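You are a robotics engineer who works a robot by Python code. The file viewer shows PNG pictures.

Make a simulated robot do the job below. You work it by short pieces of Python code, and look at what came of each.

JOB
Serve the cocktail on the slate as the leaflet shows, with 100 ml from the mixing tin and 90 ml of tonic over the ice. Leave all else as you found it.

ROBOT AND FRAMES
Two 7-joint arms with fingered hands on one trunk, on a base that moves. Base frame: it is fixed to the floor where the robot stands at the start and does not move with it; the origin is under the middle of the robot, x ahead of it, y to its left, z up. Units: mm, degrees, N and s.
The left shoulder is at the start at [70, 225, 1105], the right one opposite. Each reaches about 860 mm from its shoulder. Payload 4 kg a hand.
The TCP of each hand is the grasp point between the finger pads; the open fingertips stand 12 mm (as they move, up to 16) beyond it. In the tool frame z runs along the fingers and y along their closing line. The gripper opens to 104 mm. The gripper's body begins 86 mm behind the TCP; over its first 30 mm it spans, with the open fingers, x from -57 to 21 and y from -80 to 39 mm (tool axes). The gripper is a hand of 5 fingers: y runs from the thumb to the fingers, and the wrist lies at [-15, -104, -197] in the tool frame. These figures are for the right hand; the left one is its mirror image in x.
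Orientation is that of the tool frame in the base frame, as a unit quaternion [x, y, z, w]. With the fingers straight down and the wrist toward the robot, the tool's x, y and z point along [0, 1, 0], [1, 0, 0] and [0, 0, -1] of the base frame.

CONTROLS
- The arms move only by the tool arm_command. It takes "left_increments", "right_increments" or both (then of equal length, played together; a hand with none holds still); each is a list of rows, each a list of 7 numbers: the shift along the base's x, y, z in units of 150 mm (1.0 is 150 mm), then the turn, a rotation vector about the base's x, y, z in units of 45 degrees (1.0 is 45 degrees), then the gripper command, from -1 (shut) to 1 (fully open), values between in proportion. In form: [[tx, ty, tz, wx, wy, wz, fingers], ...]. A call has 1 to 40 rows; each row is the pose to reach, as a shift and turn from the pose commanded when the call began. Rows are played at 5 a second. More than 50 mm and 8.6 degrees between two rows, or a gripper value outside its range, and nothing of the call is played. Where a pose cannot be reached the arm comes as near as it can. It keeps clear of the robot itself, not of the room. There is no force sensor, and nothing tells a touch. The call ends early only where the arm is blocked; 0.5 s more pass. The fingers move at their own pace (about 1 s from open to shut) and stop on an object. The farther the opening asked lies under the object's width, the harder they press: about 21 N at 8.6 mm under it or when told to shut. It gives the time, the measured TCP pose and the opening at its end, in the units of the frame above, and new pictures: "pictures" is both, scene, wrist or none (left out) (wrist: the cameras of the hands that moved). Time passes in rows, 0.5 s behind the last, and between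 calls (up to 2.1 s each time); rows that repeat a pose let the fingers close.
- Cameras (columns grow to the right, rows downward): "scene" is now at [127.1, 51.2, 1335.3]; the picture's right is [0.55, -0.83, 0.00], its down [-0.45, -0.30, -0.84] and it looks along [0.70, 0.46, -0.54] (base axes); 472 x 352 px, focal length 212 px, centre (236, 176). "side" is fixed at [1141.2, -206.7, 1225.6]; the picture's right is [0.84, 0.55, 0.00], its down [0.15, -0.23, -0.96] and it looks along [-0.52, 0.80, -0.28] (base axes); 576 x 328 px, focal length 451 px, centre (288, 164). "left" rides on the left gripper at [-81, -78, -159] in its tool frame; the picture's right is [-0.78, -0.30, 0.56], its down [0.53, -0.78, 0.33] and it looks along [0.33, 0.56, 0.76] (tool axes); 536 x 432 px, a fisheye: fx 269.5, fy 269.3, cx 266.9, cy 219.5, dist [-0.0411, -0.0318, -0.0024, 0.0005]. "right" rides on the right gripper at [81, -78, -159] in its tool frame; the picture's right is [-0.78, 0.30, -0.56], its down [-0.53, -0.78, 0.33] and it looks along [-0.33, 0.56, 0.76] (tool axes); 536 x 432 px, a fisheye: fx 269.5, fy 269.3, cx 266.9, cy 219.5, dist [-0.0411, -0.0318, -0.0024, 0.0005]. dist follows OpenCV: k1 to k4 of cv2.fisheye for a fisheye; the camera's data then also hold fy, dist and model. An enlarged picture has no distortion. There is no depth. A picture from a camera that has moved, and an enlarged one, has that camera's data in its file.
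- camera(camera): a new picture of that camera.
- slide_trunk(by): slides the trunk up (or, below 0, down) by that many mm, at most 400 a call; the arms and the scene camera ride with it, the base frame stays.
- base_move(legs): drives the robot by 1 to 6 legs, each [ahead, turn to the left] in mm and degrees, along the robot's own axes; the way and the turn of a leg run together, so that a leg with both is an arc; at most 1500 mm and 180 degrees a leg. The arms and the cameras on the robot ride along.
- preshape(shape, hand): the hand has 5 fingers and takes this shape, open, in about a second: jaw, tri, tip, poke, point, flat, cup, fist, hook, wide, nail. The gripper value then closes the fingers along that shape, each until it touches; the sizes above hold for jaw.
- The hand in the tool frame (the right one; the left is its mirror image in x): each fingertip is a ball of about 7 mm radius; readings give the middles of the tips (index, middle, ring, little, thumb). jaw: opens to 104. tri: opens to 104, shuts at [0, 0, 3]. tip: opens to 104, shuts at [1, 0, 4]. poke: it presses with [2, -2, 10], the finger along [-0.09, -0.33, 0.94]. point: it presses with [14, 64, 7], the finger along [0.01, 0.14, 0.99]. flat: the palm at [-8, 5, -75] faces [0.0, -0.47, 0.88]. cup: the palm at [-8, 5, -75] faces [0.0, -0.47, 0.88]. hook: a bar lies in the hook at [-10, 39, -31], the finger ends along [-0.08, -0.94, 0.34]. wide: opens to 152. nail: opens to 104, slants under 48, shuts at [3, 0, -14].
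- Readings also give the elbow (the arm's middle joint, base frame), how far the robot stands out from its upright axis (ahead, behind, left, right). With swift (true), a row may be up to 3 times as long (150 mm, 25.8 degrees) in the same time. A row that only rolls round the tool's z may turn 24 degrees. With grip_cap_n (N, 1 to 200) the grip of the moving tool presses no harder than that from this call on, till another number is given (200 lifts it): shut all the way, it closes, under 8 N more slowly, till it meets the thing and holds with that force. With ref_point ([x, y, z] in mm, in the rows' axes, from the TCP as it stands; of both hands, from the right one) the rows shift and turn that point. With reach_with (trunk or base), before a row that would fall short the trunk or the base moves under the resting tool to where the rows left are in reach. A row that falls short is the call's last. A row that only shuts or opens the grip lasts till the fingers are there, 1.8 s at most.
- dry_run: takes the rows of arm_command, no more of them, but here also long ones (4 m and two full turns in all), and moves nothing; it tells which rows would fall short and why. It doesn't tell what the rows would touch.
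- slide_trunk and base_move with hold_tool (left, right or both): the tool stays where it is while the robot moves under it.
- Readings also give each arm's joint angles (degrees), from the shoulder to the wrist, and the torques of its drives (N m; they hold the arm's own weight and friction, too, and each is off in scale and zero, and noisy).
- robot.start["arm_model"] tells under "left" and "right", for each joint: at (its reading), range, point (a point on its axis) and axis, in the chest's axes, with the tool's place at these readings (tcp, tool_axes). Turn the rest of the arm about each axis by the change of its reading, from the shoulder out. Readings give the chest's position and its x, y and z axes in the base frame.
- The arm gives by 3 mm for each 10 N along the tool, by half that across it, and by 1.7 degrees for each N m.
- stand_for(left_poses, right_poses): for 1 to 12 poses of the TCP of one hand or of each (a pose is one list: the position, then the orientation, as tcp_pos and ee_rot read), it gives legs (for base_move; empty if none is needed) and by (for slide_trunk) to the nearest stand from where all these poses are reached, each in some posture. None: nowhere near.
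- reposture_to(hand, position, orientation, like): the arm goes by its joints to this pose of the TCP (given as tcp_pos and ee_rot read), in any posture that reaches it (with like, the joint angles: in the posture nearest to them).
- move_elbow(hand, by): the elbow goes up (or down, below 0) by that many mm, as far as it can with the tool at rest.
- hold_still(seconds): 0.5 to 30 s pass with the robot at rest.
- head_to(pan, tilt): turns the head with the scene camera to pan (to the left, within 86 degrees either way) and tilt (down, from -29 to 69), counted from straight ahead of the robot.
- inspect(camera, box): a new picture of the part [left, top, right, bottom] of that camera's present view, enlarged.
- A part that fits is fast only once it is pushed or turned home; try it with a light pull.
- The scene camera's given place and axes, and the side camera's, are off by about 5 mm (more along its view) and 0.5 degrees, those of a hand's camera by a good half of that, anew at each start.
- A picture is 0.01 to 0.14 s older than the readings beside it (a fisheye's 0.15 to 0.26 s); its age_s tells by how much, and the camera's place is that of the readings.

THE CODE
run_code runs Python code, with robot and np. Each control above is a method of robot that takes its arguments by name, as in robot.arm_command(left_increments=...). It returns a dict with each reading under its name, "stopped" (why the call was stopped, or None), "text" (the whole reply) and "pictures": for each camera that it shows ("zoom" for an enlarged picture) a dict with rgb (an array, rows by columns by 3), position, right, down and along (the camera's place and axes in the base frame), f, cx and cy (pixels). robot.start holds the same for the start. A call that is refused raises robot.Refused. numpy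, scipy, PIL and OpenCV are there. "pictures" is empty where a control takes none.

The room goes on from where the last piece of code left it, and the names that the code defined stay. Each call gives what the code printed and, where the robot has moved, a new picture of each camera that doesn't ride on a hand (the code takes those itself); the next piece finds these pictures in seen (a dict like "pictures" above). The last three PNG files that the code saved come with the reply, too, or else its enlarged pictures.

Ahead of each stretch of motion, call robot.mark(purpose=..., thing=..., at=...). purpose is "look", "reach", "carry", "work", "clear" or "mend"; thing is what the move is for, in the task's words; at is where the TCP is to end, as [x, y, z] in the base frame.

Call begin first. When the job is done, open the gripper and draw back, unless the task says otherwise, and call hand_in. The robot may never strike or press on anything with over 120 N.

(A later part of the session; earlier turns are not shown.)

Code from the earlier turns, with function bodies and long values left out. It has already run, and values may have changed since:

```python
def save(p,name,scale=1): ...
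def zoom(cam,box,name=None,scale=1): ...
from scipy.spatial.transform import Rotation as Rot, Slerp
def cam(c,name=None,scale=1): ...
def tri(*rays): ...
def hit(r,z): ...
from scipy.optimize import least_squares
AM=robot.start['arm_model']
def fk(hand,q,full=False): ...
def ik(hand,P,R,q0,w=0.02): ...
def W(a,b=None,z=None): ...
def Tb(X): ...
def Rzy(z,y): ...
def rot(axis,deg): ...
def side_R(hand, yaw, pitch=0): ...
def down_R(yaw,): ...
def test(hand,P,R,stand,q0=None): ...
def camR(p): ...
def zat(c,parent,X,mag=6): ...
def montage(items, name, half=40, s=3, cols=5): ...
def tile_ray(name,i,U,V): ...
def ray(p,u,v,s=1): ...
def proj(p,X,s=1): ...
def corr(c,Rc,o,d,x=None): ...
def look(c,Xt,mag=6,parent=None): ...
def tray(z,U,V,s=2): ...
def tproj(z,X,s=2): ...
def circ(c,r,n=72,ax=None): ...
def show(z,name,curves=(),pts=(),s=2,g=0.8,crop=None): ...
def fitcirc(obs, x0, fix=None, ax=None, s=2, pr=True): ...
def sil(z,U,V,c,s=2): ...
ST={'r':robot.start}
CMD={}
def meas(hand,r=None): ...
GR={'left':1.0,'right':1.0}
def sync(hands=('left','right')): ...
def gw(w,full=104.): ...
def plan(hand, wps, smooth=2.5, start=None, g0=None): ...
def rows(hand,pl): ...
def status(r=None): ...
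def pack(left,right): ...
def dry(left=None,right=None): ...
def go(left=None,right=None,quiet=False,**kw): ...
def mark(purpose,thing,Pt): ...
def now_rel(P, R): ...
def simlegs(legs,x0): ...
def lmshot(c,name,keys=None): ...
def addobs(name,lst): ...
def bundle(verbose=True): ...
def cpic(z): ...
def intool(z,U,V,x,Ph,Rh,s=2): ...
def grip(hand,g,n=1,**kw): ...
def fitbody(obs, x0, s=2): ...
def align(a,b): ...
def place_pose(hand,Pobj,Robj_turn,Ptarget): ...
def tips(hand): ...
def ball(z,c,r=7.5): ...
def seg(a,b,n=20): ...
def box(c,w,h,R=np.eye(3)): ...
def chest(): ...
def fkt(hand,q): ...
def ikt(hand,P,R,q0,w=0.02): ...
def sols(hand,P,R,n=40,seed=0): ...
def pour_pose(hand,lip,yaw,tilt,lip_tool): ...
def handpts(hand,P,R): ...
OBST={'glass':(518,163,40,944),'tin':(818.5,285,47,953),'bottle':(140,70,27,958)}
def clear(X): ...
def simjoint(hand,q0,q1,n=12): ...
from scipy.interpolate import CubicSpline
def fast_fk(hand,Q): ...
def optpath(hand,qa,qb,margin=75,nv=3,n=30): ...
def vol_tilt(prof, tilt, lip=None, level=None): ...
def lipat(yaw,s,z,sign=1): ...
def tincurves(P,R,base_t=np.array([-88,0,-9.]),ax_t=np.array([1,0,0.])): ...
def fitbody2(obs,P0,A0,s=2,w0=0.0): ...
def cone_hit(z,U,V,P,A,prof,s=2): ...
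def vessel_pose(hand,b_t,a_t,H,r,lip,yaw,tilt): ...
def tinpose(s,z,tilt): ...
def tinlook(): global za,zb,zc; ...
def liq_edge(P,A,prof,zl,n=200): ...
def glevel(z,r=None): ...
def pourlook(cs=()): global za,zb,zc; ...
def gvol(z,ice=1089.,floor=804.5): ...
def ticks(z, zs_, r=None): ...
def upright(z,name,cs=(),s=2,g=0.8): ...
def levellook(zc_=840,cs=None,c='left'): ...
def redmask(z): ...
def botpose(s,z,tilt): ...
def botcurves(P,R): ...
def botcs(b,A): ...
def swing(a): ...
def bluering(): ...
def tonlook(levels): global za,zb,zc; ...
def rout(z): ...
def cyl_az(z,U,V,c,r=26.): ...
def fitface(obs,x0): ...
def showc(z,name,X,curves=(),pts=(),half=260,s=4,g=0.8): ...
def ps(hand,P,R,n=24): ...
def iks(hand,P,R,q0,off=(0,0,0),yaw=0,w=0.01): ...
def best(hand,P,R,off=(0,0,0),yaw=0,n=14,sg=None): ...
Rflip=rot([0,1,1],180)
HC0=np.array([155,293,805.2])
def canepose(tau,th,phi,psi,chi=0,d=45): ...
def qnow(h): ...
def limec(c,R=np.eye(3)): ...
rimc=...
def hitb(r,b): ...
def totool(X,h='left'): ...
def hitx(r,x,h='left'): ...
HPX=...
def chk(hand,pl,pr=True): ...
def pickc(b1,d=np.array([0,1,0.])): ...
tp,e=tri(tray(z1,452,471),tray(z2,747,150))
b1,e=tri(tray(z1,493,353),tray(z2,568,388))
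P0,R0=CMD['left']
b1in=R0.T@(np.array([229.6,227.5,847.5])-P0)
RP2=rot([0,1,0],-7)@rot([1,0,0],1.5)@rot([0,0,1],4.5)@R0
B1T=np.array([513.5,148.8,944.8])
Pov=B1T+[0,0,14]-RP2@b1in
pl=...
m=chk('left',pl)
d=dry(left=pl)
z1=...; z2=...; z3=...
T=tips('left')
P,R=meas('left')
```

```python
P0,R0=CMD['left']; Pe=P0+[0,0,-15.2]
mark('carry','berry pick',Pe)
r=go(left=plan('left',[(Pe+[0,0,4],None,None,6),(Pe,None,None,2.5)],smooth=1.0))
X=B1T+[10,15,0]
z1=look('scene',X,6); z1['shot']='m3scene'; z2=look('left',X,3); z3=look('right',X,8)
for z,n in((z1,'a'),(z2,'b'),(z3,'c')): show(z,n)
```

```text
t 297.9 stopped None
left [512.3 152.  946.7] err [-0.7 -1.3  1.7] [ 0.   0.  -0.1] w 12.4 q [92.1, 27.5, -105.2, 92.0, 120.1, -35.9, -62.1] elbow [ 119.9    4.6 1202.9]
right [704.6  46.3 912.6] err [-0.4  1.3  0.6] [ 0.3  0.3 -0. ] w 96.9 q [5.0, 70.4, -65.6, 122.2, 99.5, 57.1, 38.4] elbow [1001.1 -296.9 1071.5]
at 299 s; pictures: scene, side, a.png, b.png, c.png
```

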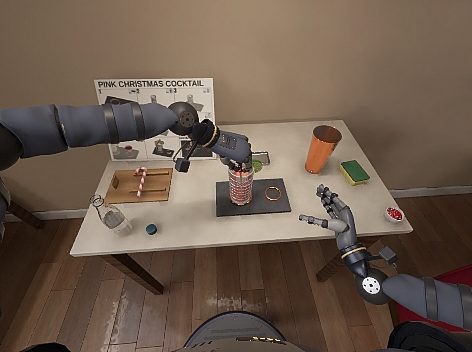

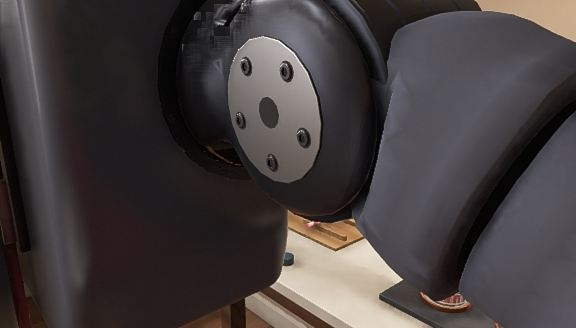

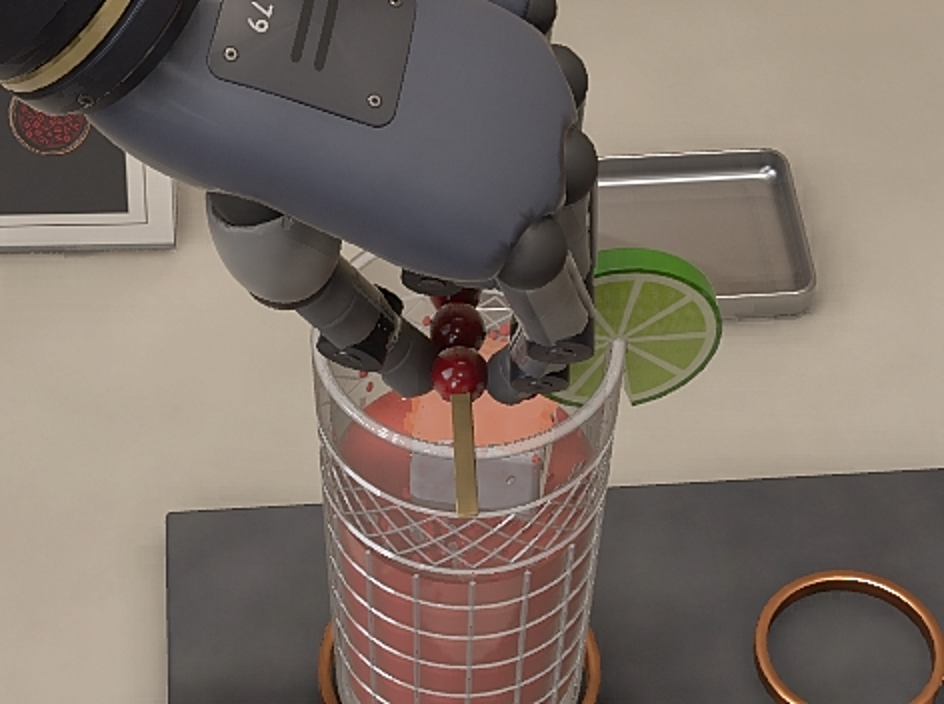

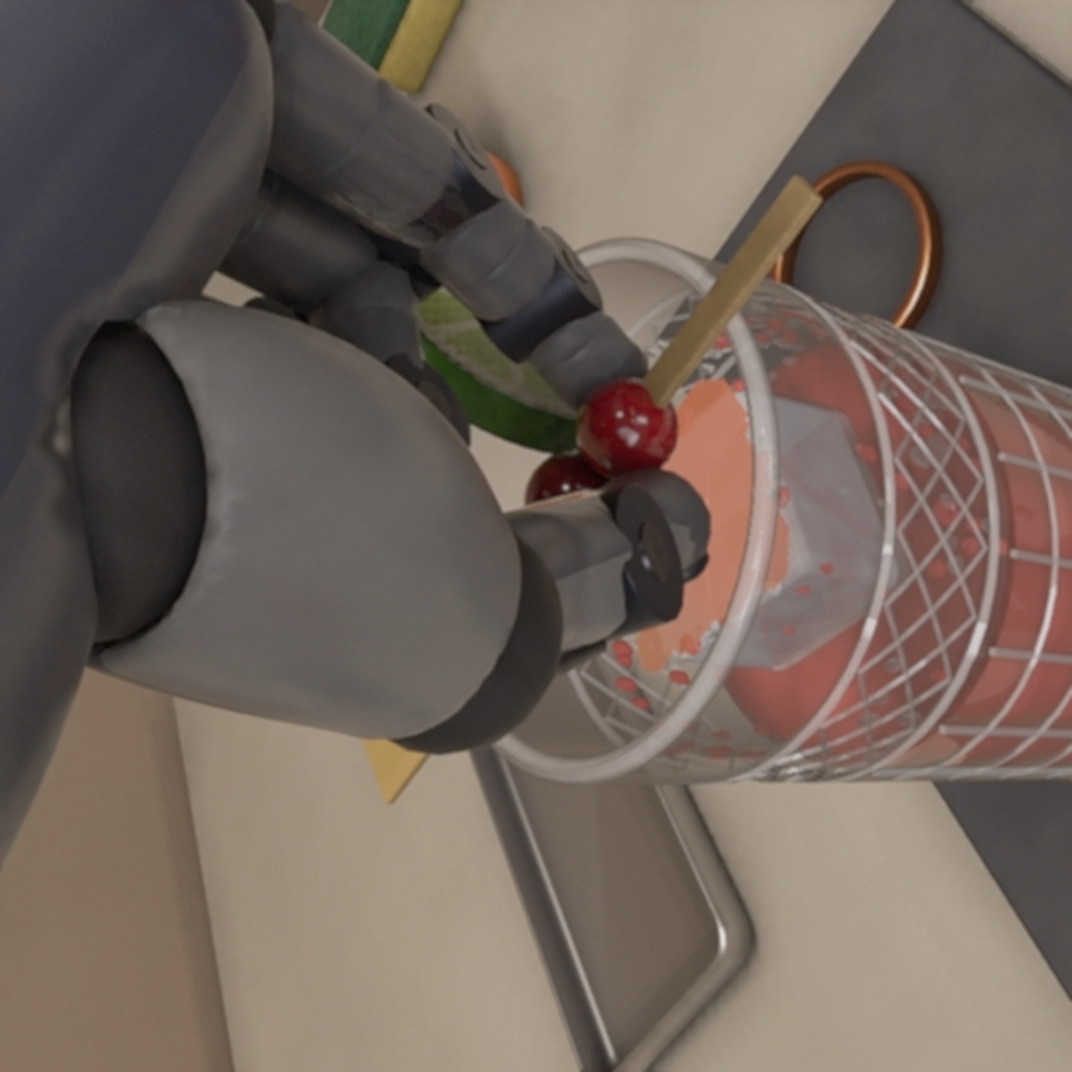

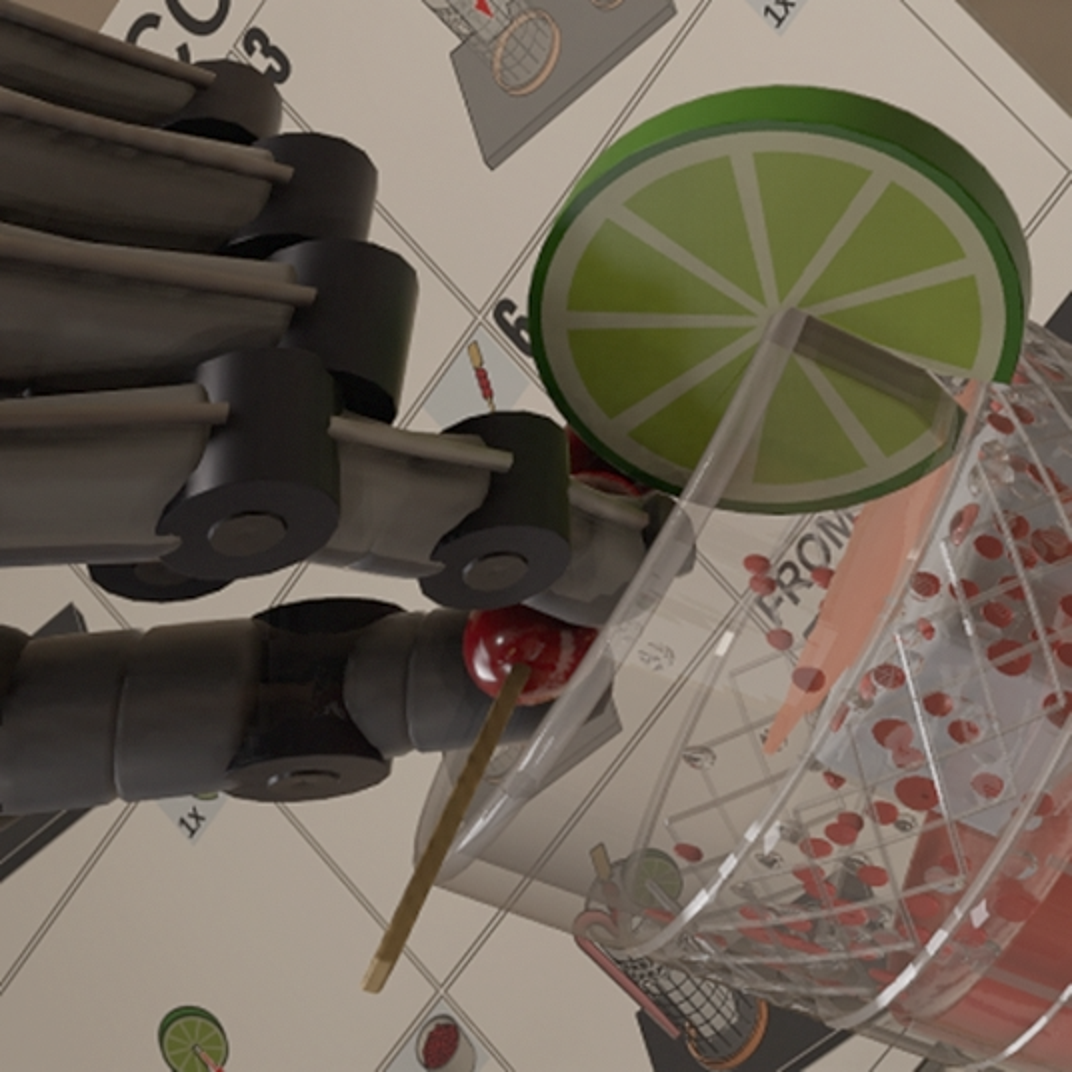

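```python
def canepose(tau,th,phi,psi,chi=0,d=52,om=0):
    Rg=rot([1,0,0],-th)@rot([0,1,0],tau)@down_R(90); Pg=np.array([170.2,293-d,805.2])-3*Rg[:,2]
    M=rot([0,0,1],chi+om)@rot([1,0,0],psi)@rot([0,1,0],phi)@Rflip
    rim=np.array([517.9,164,943.7])+rot([0,0,1],chi)@np.array([-37.2,0,0])
    hc=rim+rot([0,0,1],chi)@rot([1,0,0],psi)@np.array([0,0,-10.])
    return Pg,Rg,hc+M@(Pg-HC0),M@Rg
qg0=[42,-3,-19,42,-54,-102,102]; qf0=[65,18,-68,42,128,-82,-18]
rg=np.array(AM['left']['range'])
def mg(q): return round(float(np.minimum(q-rg[:,0],rg[:,1]-q).min()))
for cfg in [(30,0,18,10),(30,0,18,15),(28,8,16,8),(30,10,15,5),(30,0,20,20),(33,0,15,10)]:
    Pg,Rg,Pf,Rf=canepose(*cfg); print(cfg,Pf,'wrist',Pf+Rf@[15,-104,-197])
    for off in [(0,0,0),(0,0,-40),(0,0,-70)]:
        a=iks('left',Pg,Rg,qg0,off); b=iks('left',Pf,Rf,qf0,off); c=iks('left',Pf+[0,0,35],Rf,qf0,off)
        print('   ',off,np.round(a[0]),round(a[1],1),mg(a[0]),np.round(b[0]),round(b[1],1),mg(b[0]))
```

```text
(30, 0, 18, 10) [448.7 176.  890.7] wrist [264.8 285.2 954.6]
    (0, 0, 0) [  41.   -3.  -19.   48.  -55. -105.   99.] 0.0 10 [ 63.  11. -67.  26. 131. -90. -21.] 0.0 24
    (0, 0, -40) [  41.   -1.  -20.   56.  -55. -109.   93.] 0.0 6 [ 64.  16. -67.  38. 133. -87. -13.] 0.0 28
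    (0, 0, -70) [  42.   -1.  -20.   60.  -56. -112.   88.] 0.0 3 [ 65.  19. -66.  43. 133. -86.  -9.] 0.0 29
(30, 0, 18, 15) [448.7 180.6 891.9] wrist [264.8 283.7 965.1]
    (0, 0, 0) [  41.   -3.  -19.   48.  -55. -105.   99.] 0.0 10 [ 63.  13. -67.  31. 131. -87. -22.] 0.0 28
    (0, 0, -40) [  41.   -1.  -20.   56.  -55. -109.   93.] 0.0 6 [ 64.  18. -67.  41. 131. -85. -15.] 0.0 30
    (0, 0, -70) [  42.   -1.  -20.   60.  -56. -112.   88.] 0.0 3 [ 66.  20. -66.  46. 132. -84. -11.] 0.0 31
(28, 8, 16, 8) [450.5 174.3 889.5] wrist [274.  291.6 959.8]
    (0, 0, 0) [  45.   -3.  -18.   41.  -52. -105.   94.] 0.0 10 [ 64.   8. -67.  20. 130. -94. -28.] 0.0 18
    (0, 0, -40) [  45.   -2.  -19.   50.  -53. -110.   87.] 0.0 5 [ 65.  14. -67.  34. 131. -90. -20.] 0.0 25
    (0, 0, -70) [  45.   -1.  -19.   55.  -54. -113.   82.] 0.0 2 [ 67.  17. -66.  40. 132. -89. -15.] 0.0 26
(30, 10, 15, 5) [451.2 171.4 888.7] wrist [270.6 285.6 953.3]
    (0, 0, 0) [  47.   -4.  -19.   37.  -53. -105.   94.] 0.0 10 [ 63.  10. -66.  24. 131. -92. -27.] 0.0 22
    (0, 0, -40) [  46.   -3.  -20.   46.  -54. -110.   87.] 0.0 5 [ 64.  15. -66.  37. 132. -88. -19.] 0.0 27
    (0, 0, -70) [  46.   -2.  -20.   52.  -55. -113.   82.] 0.0 2 [ 65.  18. -66.  43. 133. -87. -14.] 0.0 28
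(30, 0, 20, 20) [447.2 184.6 894.6] wrist [264.9 278.8 982.6]
    (0, 0, 0) [  41.   -3.  -19.   48.  -55. -105.   99.] 0.0 10 [ 63.  17. -67.  39. 129. -81. -21.] 0.0 34
    (0, 0, -40) [  41.   -1.  -20.   56.  -55. -109.   93.] 0.0 6 [ 65.  20. -67.  46. 129. -80. -15.] 0.0 35
    (0, 0, -70) [  42.   -1.  -20.   60.  -56. -112.   88.] 0.0 3 [ 67.  22. -67.  50. 129. -80. -11.] 0.0 35
(33, 0, 15, 10) [451.  176.2 889.1] wrist [259.2 276.9 943.3]
    (0, 0, 0) [  42.   -3.  -21.   44.  -56. -105.  101.] 0.0 10 [ 60.  13. -65.  29. 133. -87. -21.] 0.0 27
    (0, 0, -40) [  41.   -2.  -21.   53.  -57. -109.   94.] 0.0 6 [ 62.  18. -65.  40. 134. -84. -14.] 0.0 30
    (0, 0, -70) [  42.   -1.  -22.   58.  -58. -112.   89.] 0.0 3 [ 63.  20. -65.  46. 135. -83. -10.] 0.0 29
at 299 s; pictures: none, as the robot has not moved
```

```python
def optpath2(hand,qa,qb,extra=None,margin=60,nv=3,n=30,zmin=845,x0=None):
    qa=np.array(qa,float); qb=np.array(qb,float); rg=np.array(AM[hand]['range']); tv=np.linspace(0,1,nv+2); ts=np.linspace(0,1,n)
    H=HPX*([1,1,1] if hand=='right' else [-1,1,1])
    if extra is not None: H=np.vstack([H,extra])
    def path(x): return CubicSpline(tv,np.vstack([qa,x.reshape(nv,7),qb]),bc_type='natural')(ts)
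    def f(x):
        Q=path(x); P,R,pts=fast_fk(hand,Q)
        dr=Rot.from_matrix(R[1:]@R[:-1].transpose(0,2,1)).as_rotvec()
        X=P[:,None]+np.einsum('nij,kj->nki',R,H); r=[np.degrees(dr).ravel()/8,np.diff(P,axis=0).ravel()/35,np.diff(pts[:,5],axis=0).ravel()/45,np.diff(Q,axis=0).ravel()/25]
        mgn=margin*np.minimum(1,0.5+4*np.minimum(ts,1-ts))[:,None]
        for k,(a,b,rr,zt_) in OBST.items():
            d=np.hypot(np.maximum(np.hypot(X[...,0]-a,X[...,1]-b)-rr,0),np.maximum(X[...,2]-zt_,0)); r.append(np.maximum(mgn-d,0).ravel()/15)
        r.append(np.maximum(zmin-X[...,2],0).ravel()/10)
        dl=((353+(X[...,2]-780)*0.57)-X[...,1])*0.87; r.append(np.maximum(mgn-dl,0).ravel()/15)
        r.append((np.maximum(Q-(rg[:,1]-12),0)+np.maximum(rg[:,0]+12-Q,0)).ravel()/4)
        return np.concatenate(r)
    s=least_squares(f,np.array([qa*(1-t)+qb*t for t in tv[1:-1]]).ravel() if x0 is None else x0,max_nfev=60)
    Q=path(s.x); print('cost',round(s.cost,1)); return Q,fast_fk(hand,Q)
OBST['lime']=(555,163,26,970)
CFG=(30,0,18,11)
Pg,Rg,Pf,Rf=canepose(*CFG)
P0,R0=CMD['left']
qa,_=ikt('left',P0+[-8,0,50],R0,qnow('left'))
Phov=Pg+[15,0,60]
res={}
for nm,q0 in(('neg',[41,-3,-19,48,-55,-105,99]),('pos',[41,-3,-19,48,125,105,-81]),('pos2',[75,10,-70,48,160,105,-81])):
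    qb,e=ikt('left',Phov,Rg,q0); print(nm,qb,e)
    Q,(Pp,Rp,pts)=optpath2('left',qa,qb); res[nm]=(Q,Pp,Rp)
    for i in list(range(0,30,4))+[29]: print('  ',np.round(Q[i]),Pp[i],pts[i,5],pts[i,3])
```

```text
neg [  41.8   -2.7  -20.4   57.4  -56.7 -111.3   90.4] 0.003308625481573375
cost 21.4
   [  97.   29. -103.   93.  123.  -40.  -60.] [505.  153.3 995. ] [ 374.2  150.7 1176.4] [ 108.1   -1.1 1227.8]
   [ 84.  35. -82.  95.  96. -45. -31.] [ 479.5  201.  1029. ] [ 339.6  152.9 1196.7] [  79.8  -15.5 1170.2]
   [ 69.  35. -63.  98.  65. -54.  -5.] [ 434.1  247.4 1029.2] [ 316.7  146.  1190.3] [  75.5  -31.3 1107.5]
   [ 54.  29. -48. 101.  31. -67.  15.] [391.  276.1 996.4] [ 330.1  128.8 1153.3] [ 106.   -49.4 1032.7]
   [ 43.  20. -40. 100.  -1. -78.  31.] [337.2 295.3 969.8] [ 350.6  123.2 1111.9] [150.6 -72.3 976.7]
   [ 39.  12. -35.  92. -26. -83.  46.] [285.2 310.3 953.8] [ 369.3  142.8 1075.9] [192.1 -81.4 954.4]
   [ 39.   5. -30.  78. -43. -93.  64.] [231.5 304.2 924. ] [ 376.7  181.2 1041.5] [229.9 -77.6 952.2]
   [  41.   -1.  -22.   62.  -54. -107.   85.] [190.8 257.9 878. ] [375.  219.3 998.9] [265.3 -68.8 960.6]
   [  42.   -3.  -20.   57.  -57. -111.   90.] [186.7 241.  867.8] [375.8 226.  986.4] [274.  -66.6 963.7]
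pos [ 41.8  -2.7 -20.4  57.4 123.4 111.3 -89.6] 0.0033106119860402583
cost 22.0
   [  97.   29. -103.   93.  123.  -40.  -60.] [505.  153.3 995. ] [ 374.2  150.7 1176.4] [ 108.1   -1.1 1227.8]
   [  96.   39. -108.   98.  139.  -13.  -71.] [ 487.5  205.5 1017.6] [ 311.4  141.3 1139.7] [  61.9  -26.4 1217.9]
   [  86.   44. -103.  102.  149.   14.  -81.] [ 443.8  260.2 1022.7] [ 284.7  120.  1094.1] [  35.2  -46.6 1174.6]
   [ 65.  44. -84. 104. 152.  36. -89.] [ 394.6  293.9 1006.8] [ 294.2   98.4 1048.4] [  35.3  -67.2 1094. ]
   [ 48.  37. -65. 101. 150.  56. -95.] [331.7 316.6 983.2] [ 316.2   96.9 1022.2] [  66.5  -87.8 1018. ]
   [  40.   24.  -51.   93.  146.   74. -100.] [279.7 328.4 960.3] [ 349.2  123.8 1018.1] [128.4 -89.5 970.6]
   [ 39.  12. -38.  79. 137.  91. -98.] [221.7 316.7 927.8] [ 367.   172.2 1017.4] [197.3 -80.2 954.3]
   [ 41.   0. -24.  62. 126. 107. -92.] [185.4 261.1 880. ] [371.9 218.4 996. ] [259.1 -68.8 960.2]
   [ 42.  -3. -20.  57. 123. 111. -90.] [186.7 241.  867.8] [375.8 226.  986.4] [273.9 -66.6 963.7]
pos2 [ 43.6   1.3 -28.7  57.4 132.8 115.  -86.4] 0.020192767249066098
cost 25.3
   [  97.   29. -103.   93.  123.  -40.  -60.] [505.  153.3 995. ] [ 374.2  150.7 1176.4] [ 108.1   -1.1 1227.8]
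   [  97.   38. -108.   98.  139.  -14.  -71.] [ 486.9  204.9 1017.9] [ 312.2  144.4 1143.8] [  64.   -25.3 1222. ]
   [  88.   44. -105.  101.  150.   11.  -80.] [ 442.6  262.1 1020.5] [ 282.1  127.5 1098.9] [  37.4  -44.2 1183.3]
   [ 69.  45. -89. 101. 152.  33. -86.] [393.4 299.6 999.6] [ 286.2  109.4 1048.2] [  34.4  -62.2 1108.5]
   [ 53.  39. -71.  98. 152.  51. -92.] [332.8 325.7 972.5] [ 302.3  108.5 1016.4] [  56.3  -79.8 1039.5]
   [ 45.  29. -58.  90. 151.  68. -96.] [280.9 344.6 949.8] [ 329.2  134.6 1009.5] [104.2 -79.2 995.6]
   [ 43.  17. -46.  78. 146.  87. -94.] [219.5 337.2 923. ] [ 351.   178.8 1010.5] [167.5 -69.1 973.3]
   [ 43.   5. -32.  62. 136. 109. -88.] [183.4 267.3 879.1] [368.8 219.5 994.7] [236.3 -60.2 968.8]
   [ 44.   1. -29.  57. 133. 115. -86.] [186.7 241.  867.8] [375.8 226.1 986.4] [253.7 -59.1 969.8]
at 299 s; pictures: none, as the robot has not moved
```

```python
Q,Pp,Rp=res['neg']
def mkpl(Q,Pp,Rp):
    wps=[(P0+[-1,0,22],R0,gw(23),12),(Pp[0],R0,gw(24),25)]+[(Pp[i],Rp[i],gw(24+70*min(1,i/25)),44,7.9) for i in range(1,30)]
    return plan('left',wps,smooth=1.6,g0=gw(23))
for nm in('neg','pos'):
    pl=mkpl(*res[nm]); print(len(pl)); chk('left',pl[5:])
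    d=dry(left=pl)
```

```text
29
{'glass': 78, 'tin': 246, 'bottle': 101, 'bbody': 100, 'lime': 54, 'zmin': 828, 'leaf': 83}
every row is in reach
left fingertips at the last pose, as now bent (base frame): [[688.0, 661.0, 872.0], [727.0, 641.0, 914.0], [728.0, 624.0, 919.0], [729.0, 612.0, 923.0], [708.0, 655.0, 861.0]]
31
{'glass': 52, 'tin': 236, 'bottle': 101, 'bbody': 100, 'lime': 46, 'zmin': 828, 'leaf': 85}
every row is in reach
left fingertips at the last pose, as now bent (base frame): [[688.0, 661.0, 872.0], [727.0, 641.0, 914.0], [728.0, 624.0, 919.0], [729.0, 612.0, 923.0], [708.0, 655.0, 861.0]]
at 301 s; pictures: scene, side
```

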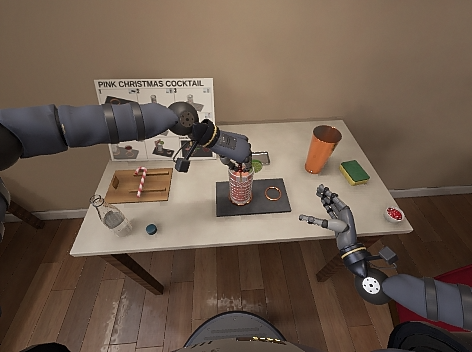

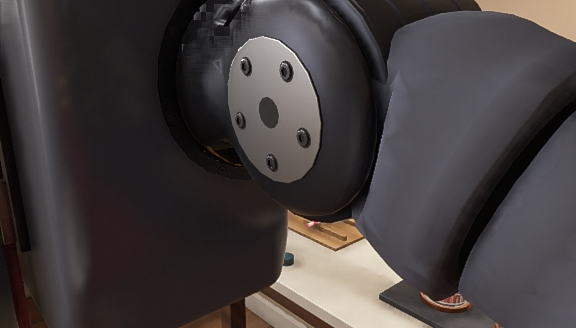

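```python
mark('clear','berry pick',P0+[-8,0,50])
r=grip('left',gw(23))
X=B1T+[10,15,0]
z1=look('scene',X,6); z1['shot']='m3scene'; z2=look('left',X,3); z3=look('right',X,8)
for z,n in((z1,'a'),(z2,'b'),(z3,'c')): show(z,n)
```

```text
t 302.3 stopped None
left [512.3 152.  946.6] err [-0.7 -1.3  1.6] [ 0.   0.  -0.1] w 22.3 q [92.1, 27.5, -105.2, 92.0, 120.1, -36.0, -62.2] elbow [ 119.9    4.6 1202.9]
right [704.7  46.3 912.6] err [-0.3  1.3  0.6] [ 0.3  0.3 -0. ] w 96.9 q [5.0, 70.4, -65.6, 122.2, 99.5, 57.1, 38.4] elbow [1001.1 -296.9 1071.5]
at 303 s; pictures: scene, side, a.png, b.png, c.png
```

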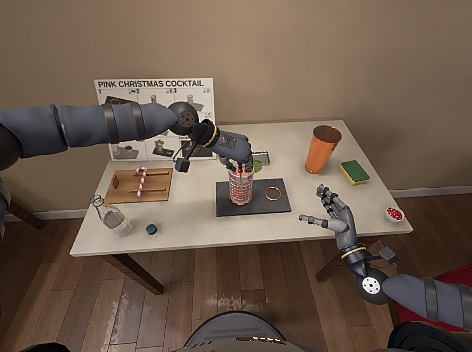

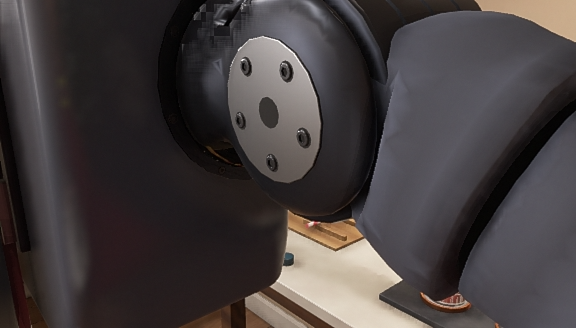

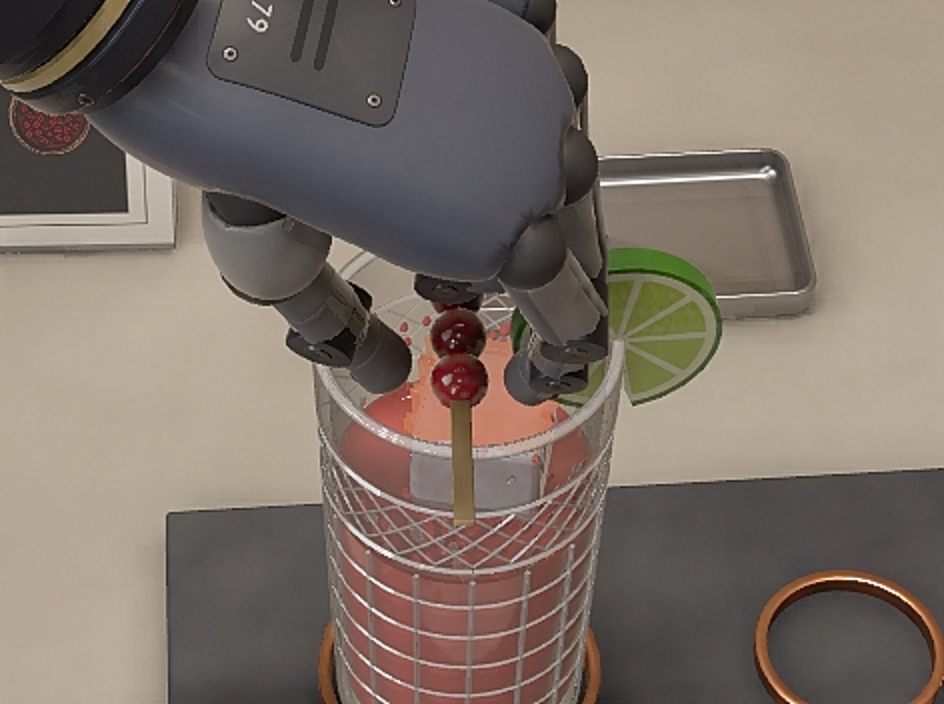

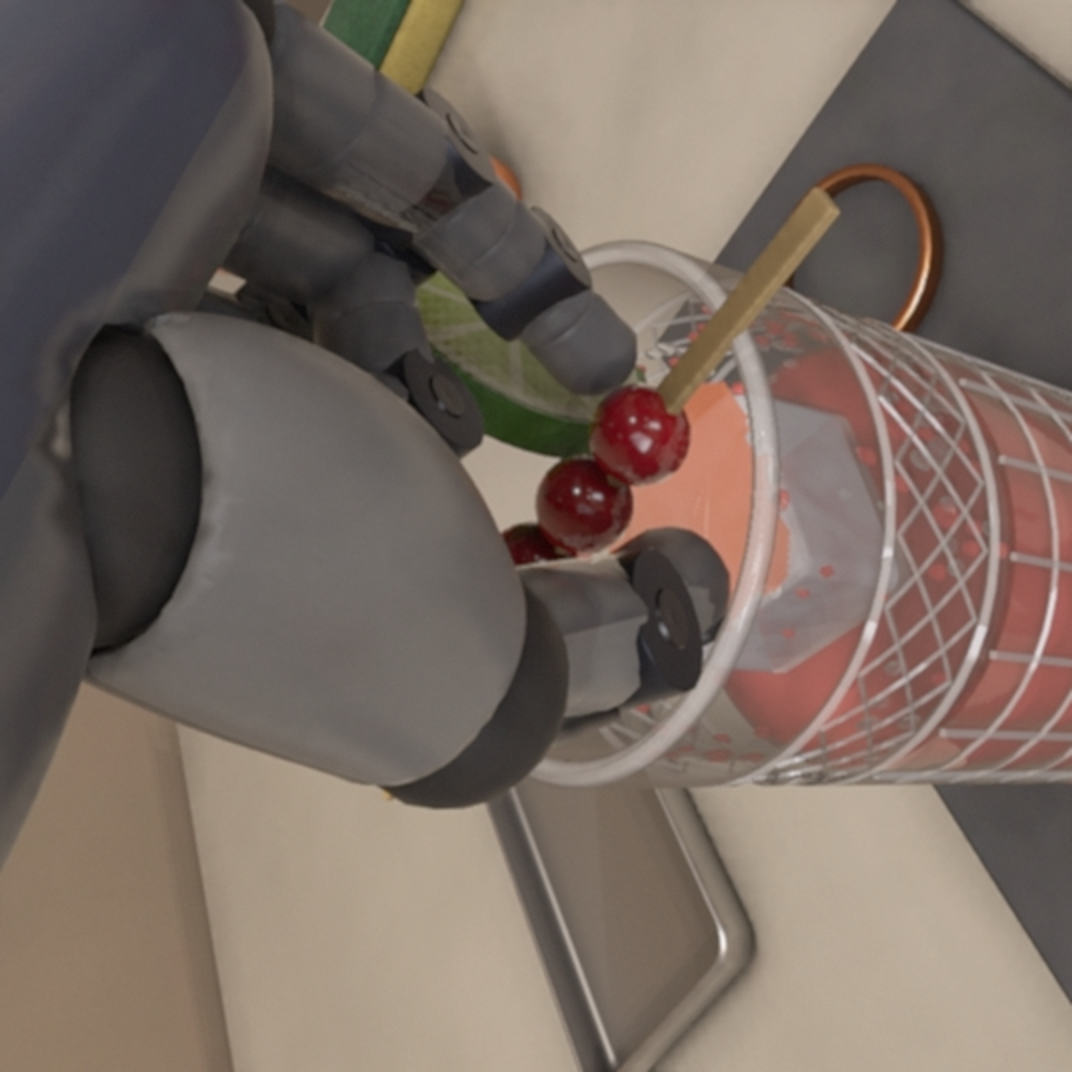

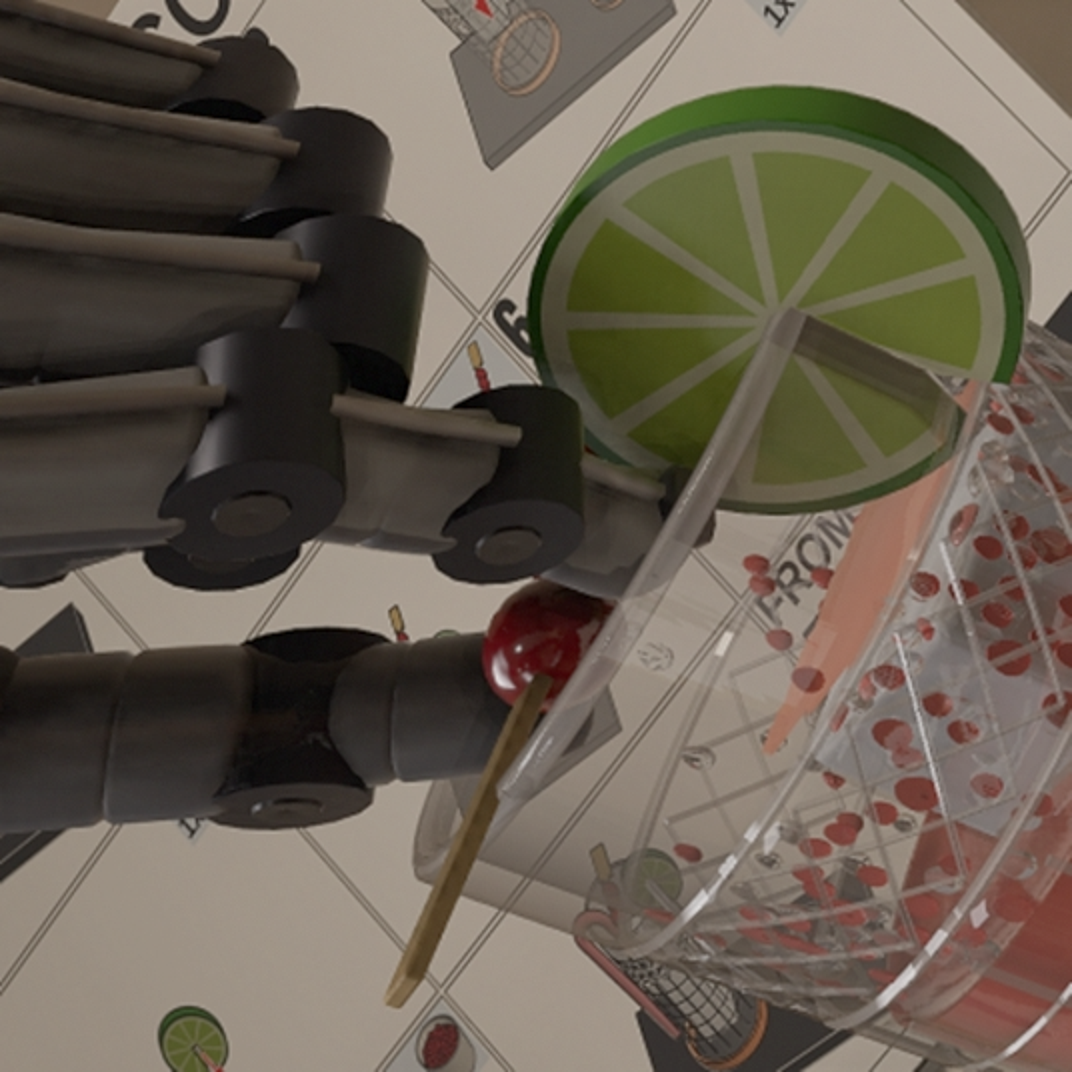

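```python
pl=mkpl(*res['neg'])
mark('reach','candy cane',Pg)
r=go(left=pl)
X=np.array([517,164,944.])
z1=look('scene',X,6); z1['shot']='m3scene'; z3=look('right',X,5); z2=look('left',[165,245,805],3)
def canec(M=np.eye(3),hc=HC0):
    t=np.radians(np.linspace(0,180,16))
    C=np.vstack([seg([15.2,-118,0],[15.2,0,0],30),np.stack([15.2*np.cos(t),15.2*np.sin(t),0*t],1),seg([-15.2,0,0],[-15.2,-12.2,0],4)])
    return [hc+C@M.T]
show(z1,'a'); show(z3,'b'); show(z2,'c',canec())
```

```text
t 309.9 stopped None
left [186.3 237.3 869.8] err [-0.4 -3.7  2. ] [0.  0.  0.1] w 94.9 q [78.6, 15.0, -110.8, 59.3, 48.2, -115.7, 137.2] elbow [ 187.1   16.4 1123.5]
right [704.6  46.3 912.8] err [-0.4  1.3  0.8] [ 0.3  0.3 -0. ] w 96.9 q [5.0, 70.8, -65.5, 122.8, 100.0, 57.1, 38.0] elbow [1004.7 -294.4 1069.1]
at 310 s; pictures: scene, side, a.png, b.png, c.png
```

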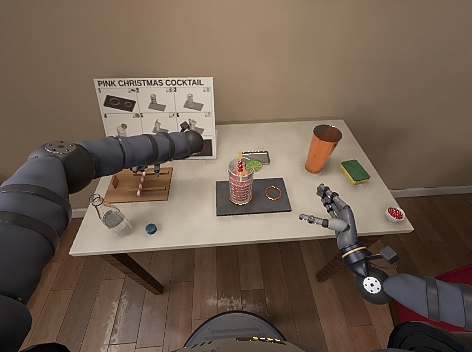

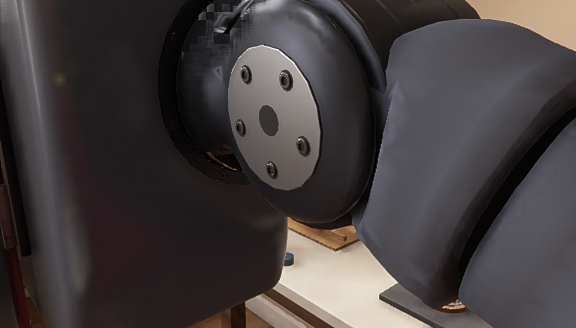

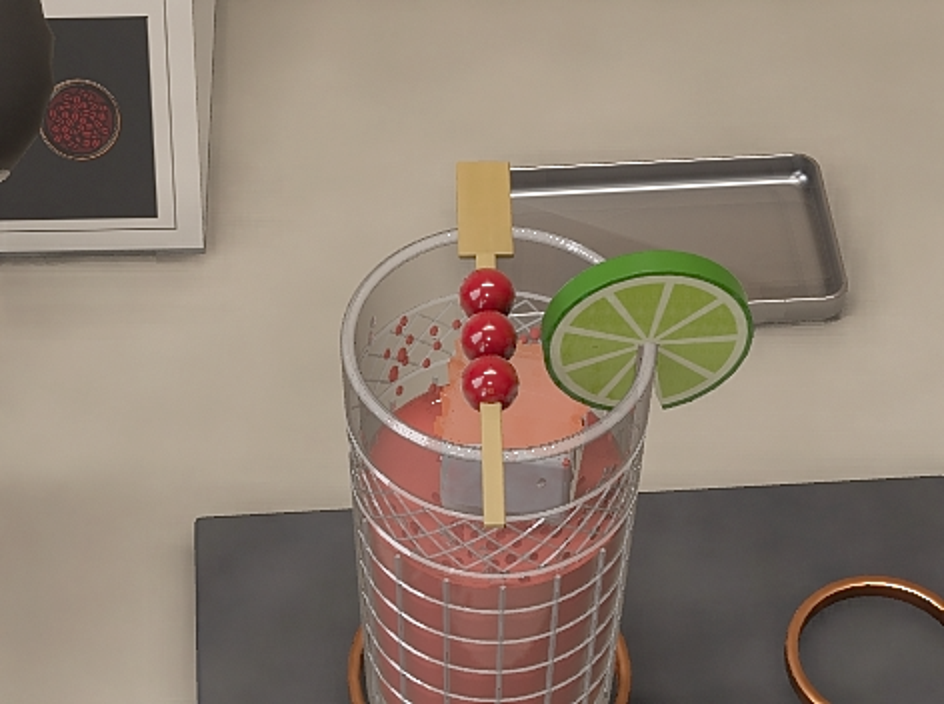

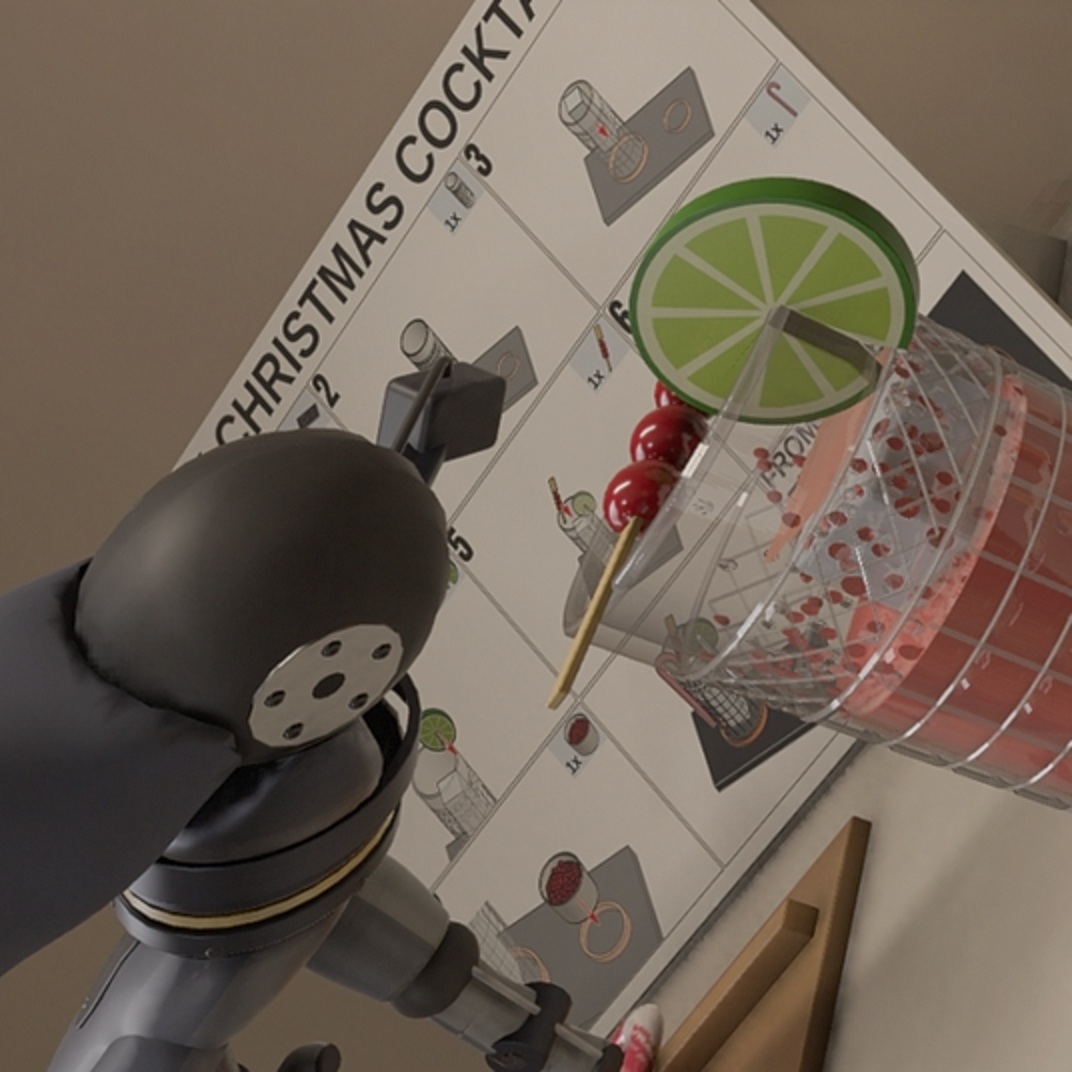

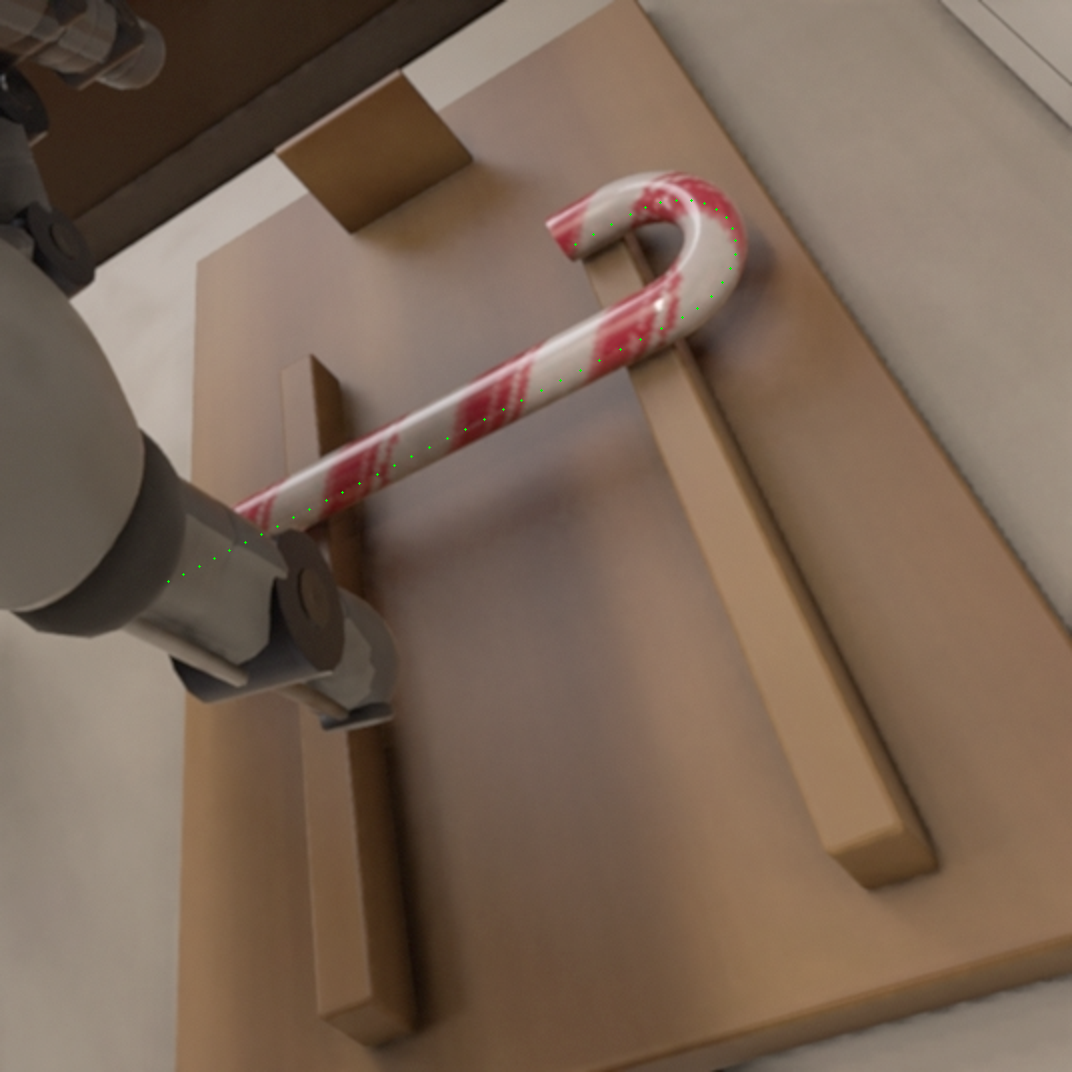

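```python
r=robot.preshape(shape='tri',hand='left'); ST['r']=r; GR['left']=1.0
CFG=(28,0,18,12)
Pg,Rg,Pf,Rf=canepose(*CFG)
Pgc=Pg+[0,1.5,-0.3]
pl=plan('left',[(Pg-48*Rg[:,2],Rg,gw(55),8),(Pg-28*Rg[:,2],Rg,gw(20),8),(Pg-14*Rg[:,2],Rg,gw(19),12),(Pgc,Rg,gw(19),8)],smooth=1.2)
for p in pl: print(p[0],round((p[2]+1)*52))
m=chk('left',pl); d=dry(left=pl)
```

```text
[187.8 241.  865.2] 97
[190.5 241.  858.9] 79
[192.9 241.  852.3] 61
[191.8 241.  845.8] 46
[188.4 241.  839.4] 33
[184.7 241.  832.5] 23
[180.1 241.  823.8] 19
[176.  241.5 816.1] 19
[172.9 242.2 810. ] 19
[171.6 242.5 807.5] 19
{'glass': 79, 'tin': 358, 'bottle': 99, 'bbody': 89, 'lime': 124, 'zmin': 770, 'leaf': 61}
every row is in reach
left fingertips at the last pose, as now bent (base frame): [[638.0, 684.0, 832.0], [634.0, 668.0, 832.0], [711.0, 630.0, 855.0], [711.0, 617.0, 859.0], [736.0, 649.0, 779.0]]
at 314 s; pictures: scene, side
```

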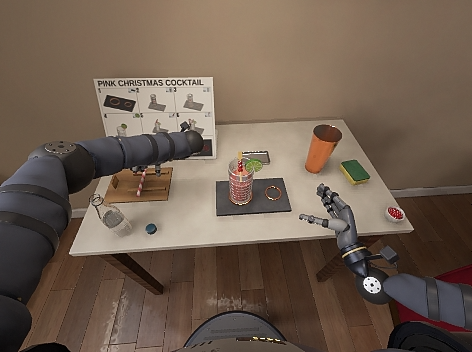

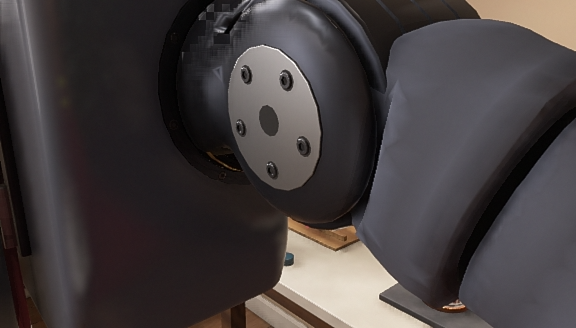

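```python
mark('reach','candy cane',Pg)
r=go(left=pl)
T=tips('left'); print(T[[0,1,4]])
X=np.array([170,245,805.])
z1=look('scene',X,6); z1['shot']='m3scene'; z3=look('right',X,12); z2=look('left',X,4); z4=look('side',X,6)
for z,n in((z4,'a'),(z3,'b'),(z2,'c')): show(z,n,canec()+[ball(z,t,7) for t in T[[0,1,4]]])
```

```text
t 316.0 stopped None
left [172.  240.3 808.1] err [ 0.4 -2.2  0.6] [-0.3  0.3 -0. ] w 18.8 q [72.2, 12.9, -111.4, 49.8, 46.4, -107.4, 136.6] elbow [ 197.4    9.  1090.3]
right [704.8  46.4 912.6] err [-0.2  1.4  0.6] [ 0.3  0.3 -0. ] w 96.9 q [5.0, 70.6, -65.5, 122.5, 99.7, 57.1, 38.2] elbow [1004.7 -294.4 1069.1]
[[157.1 248.9 812.2]
 [156.2 230.5 811.3]
 [185.8 239.8 797.3]]
at 317 s; pictures: scene, side, a.png, b.png, c.png
```

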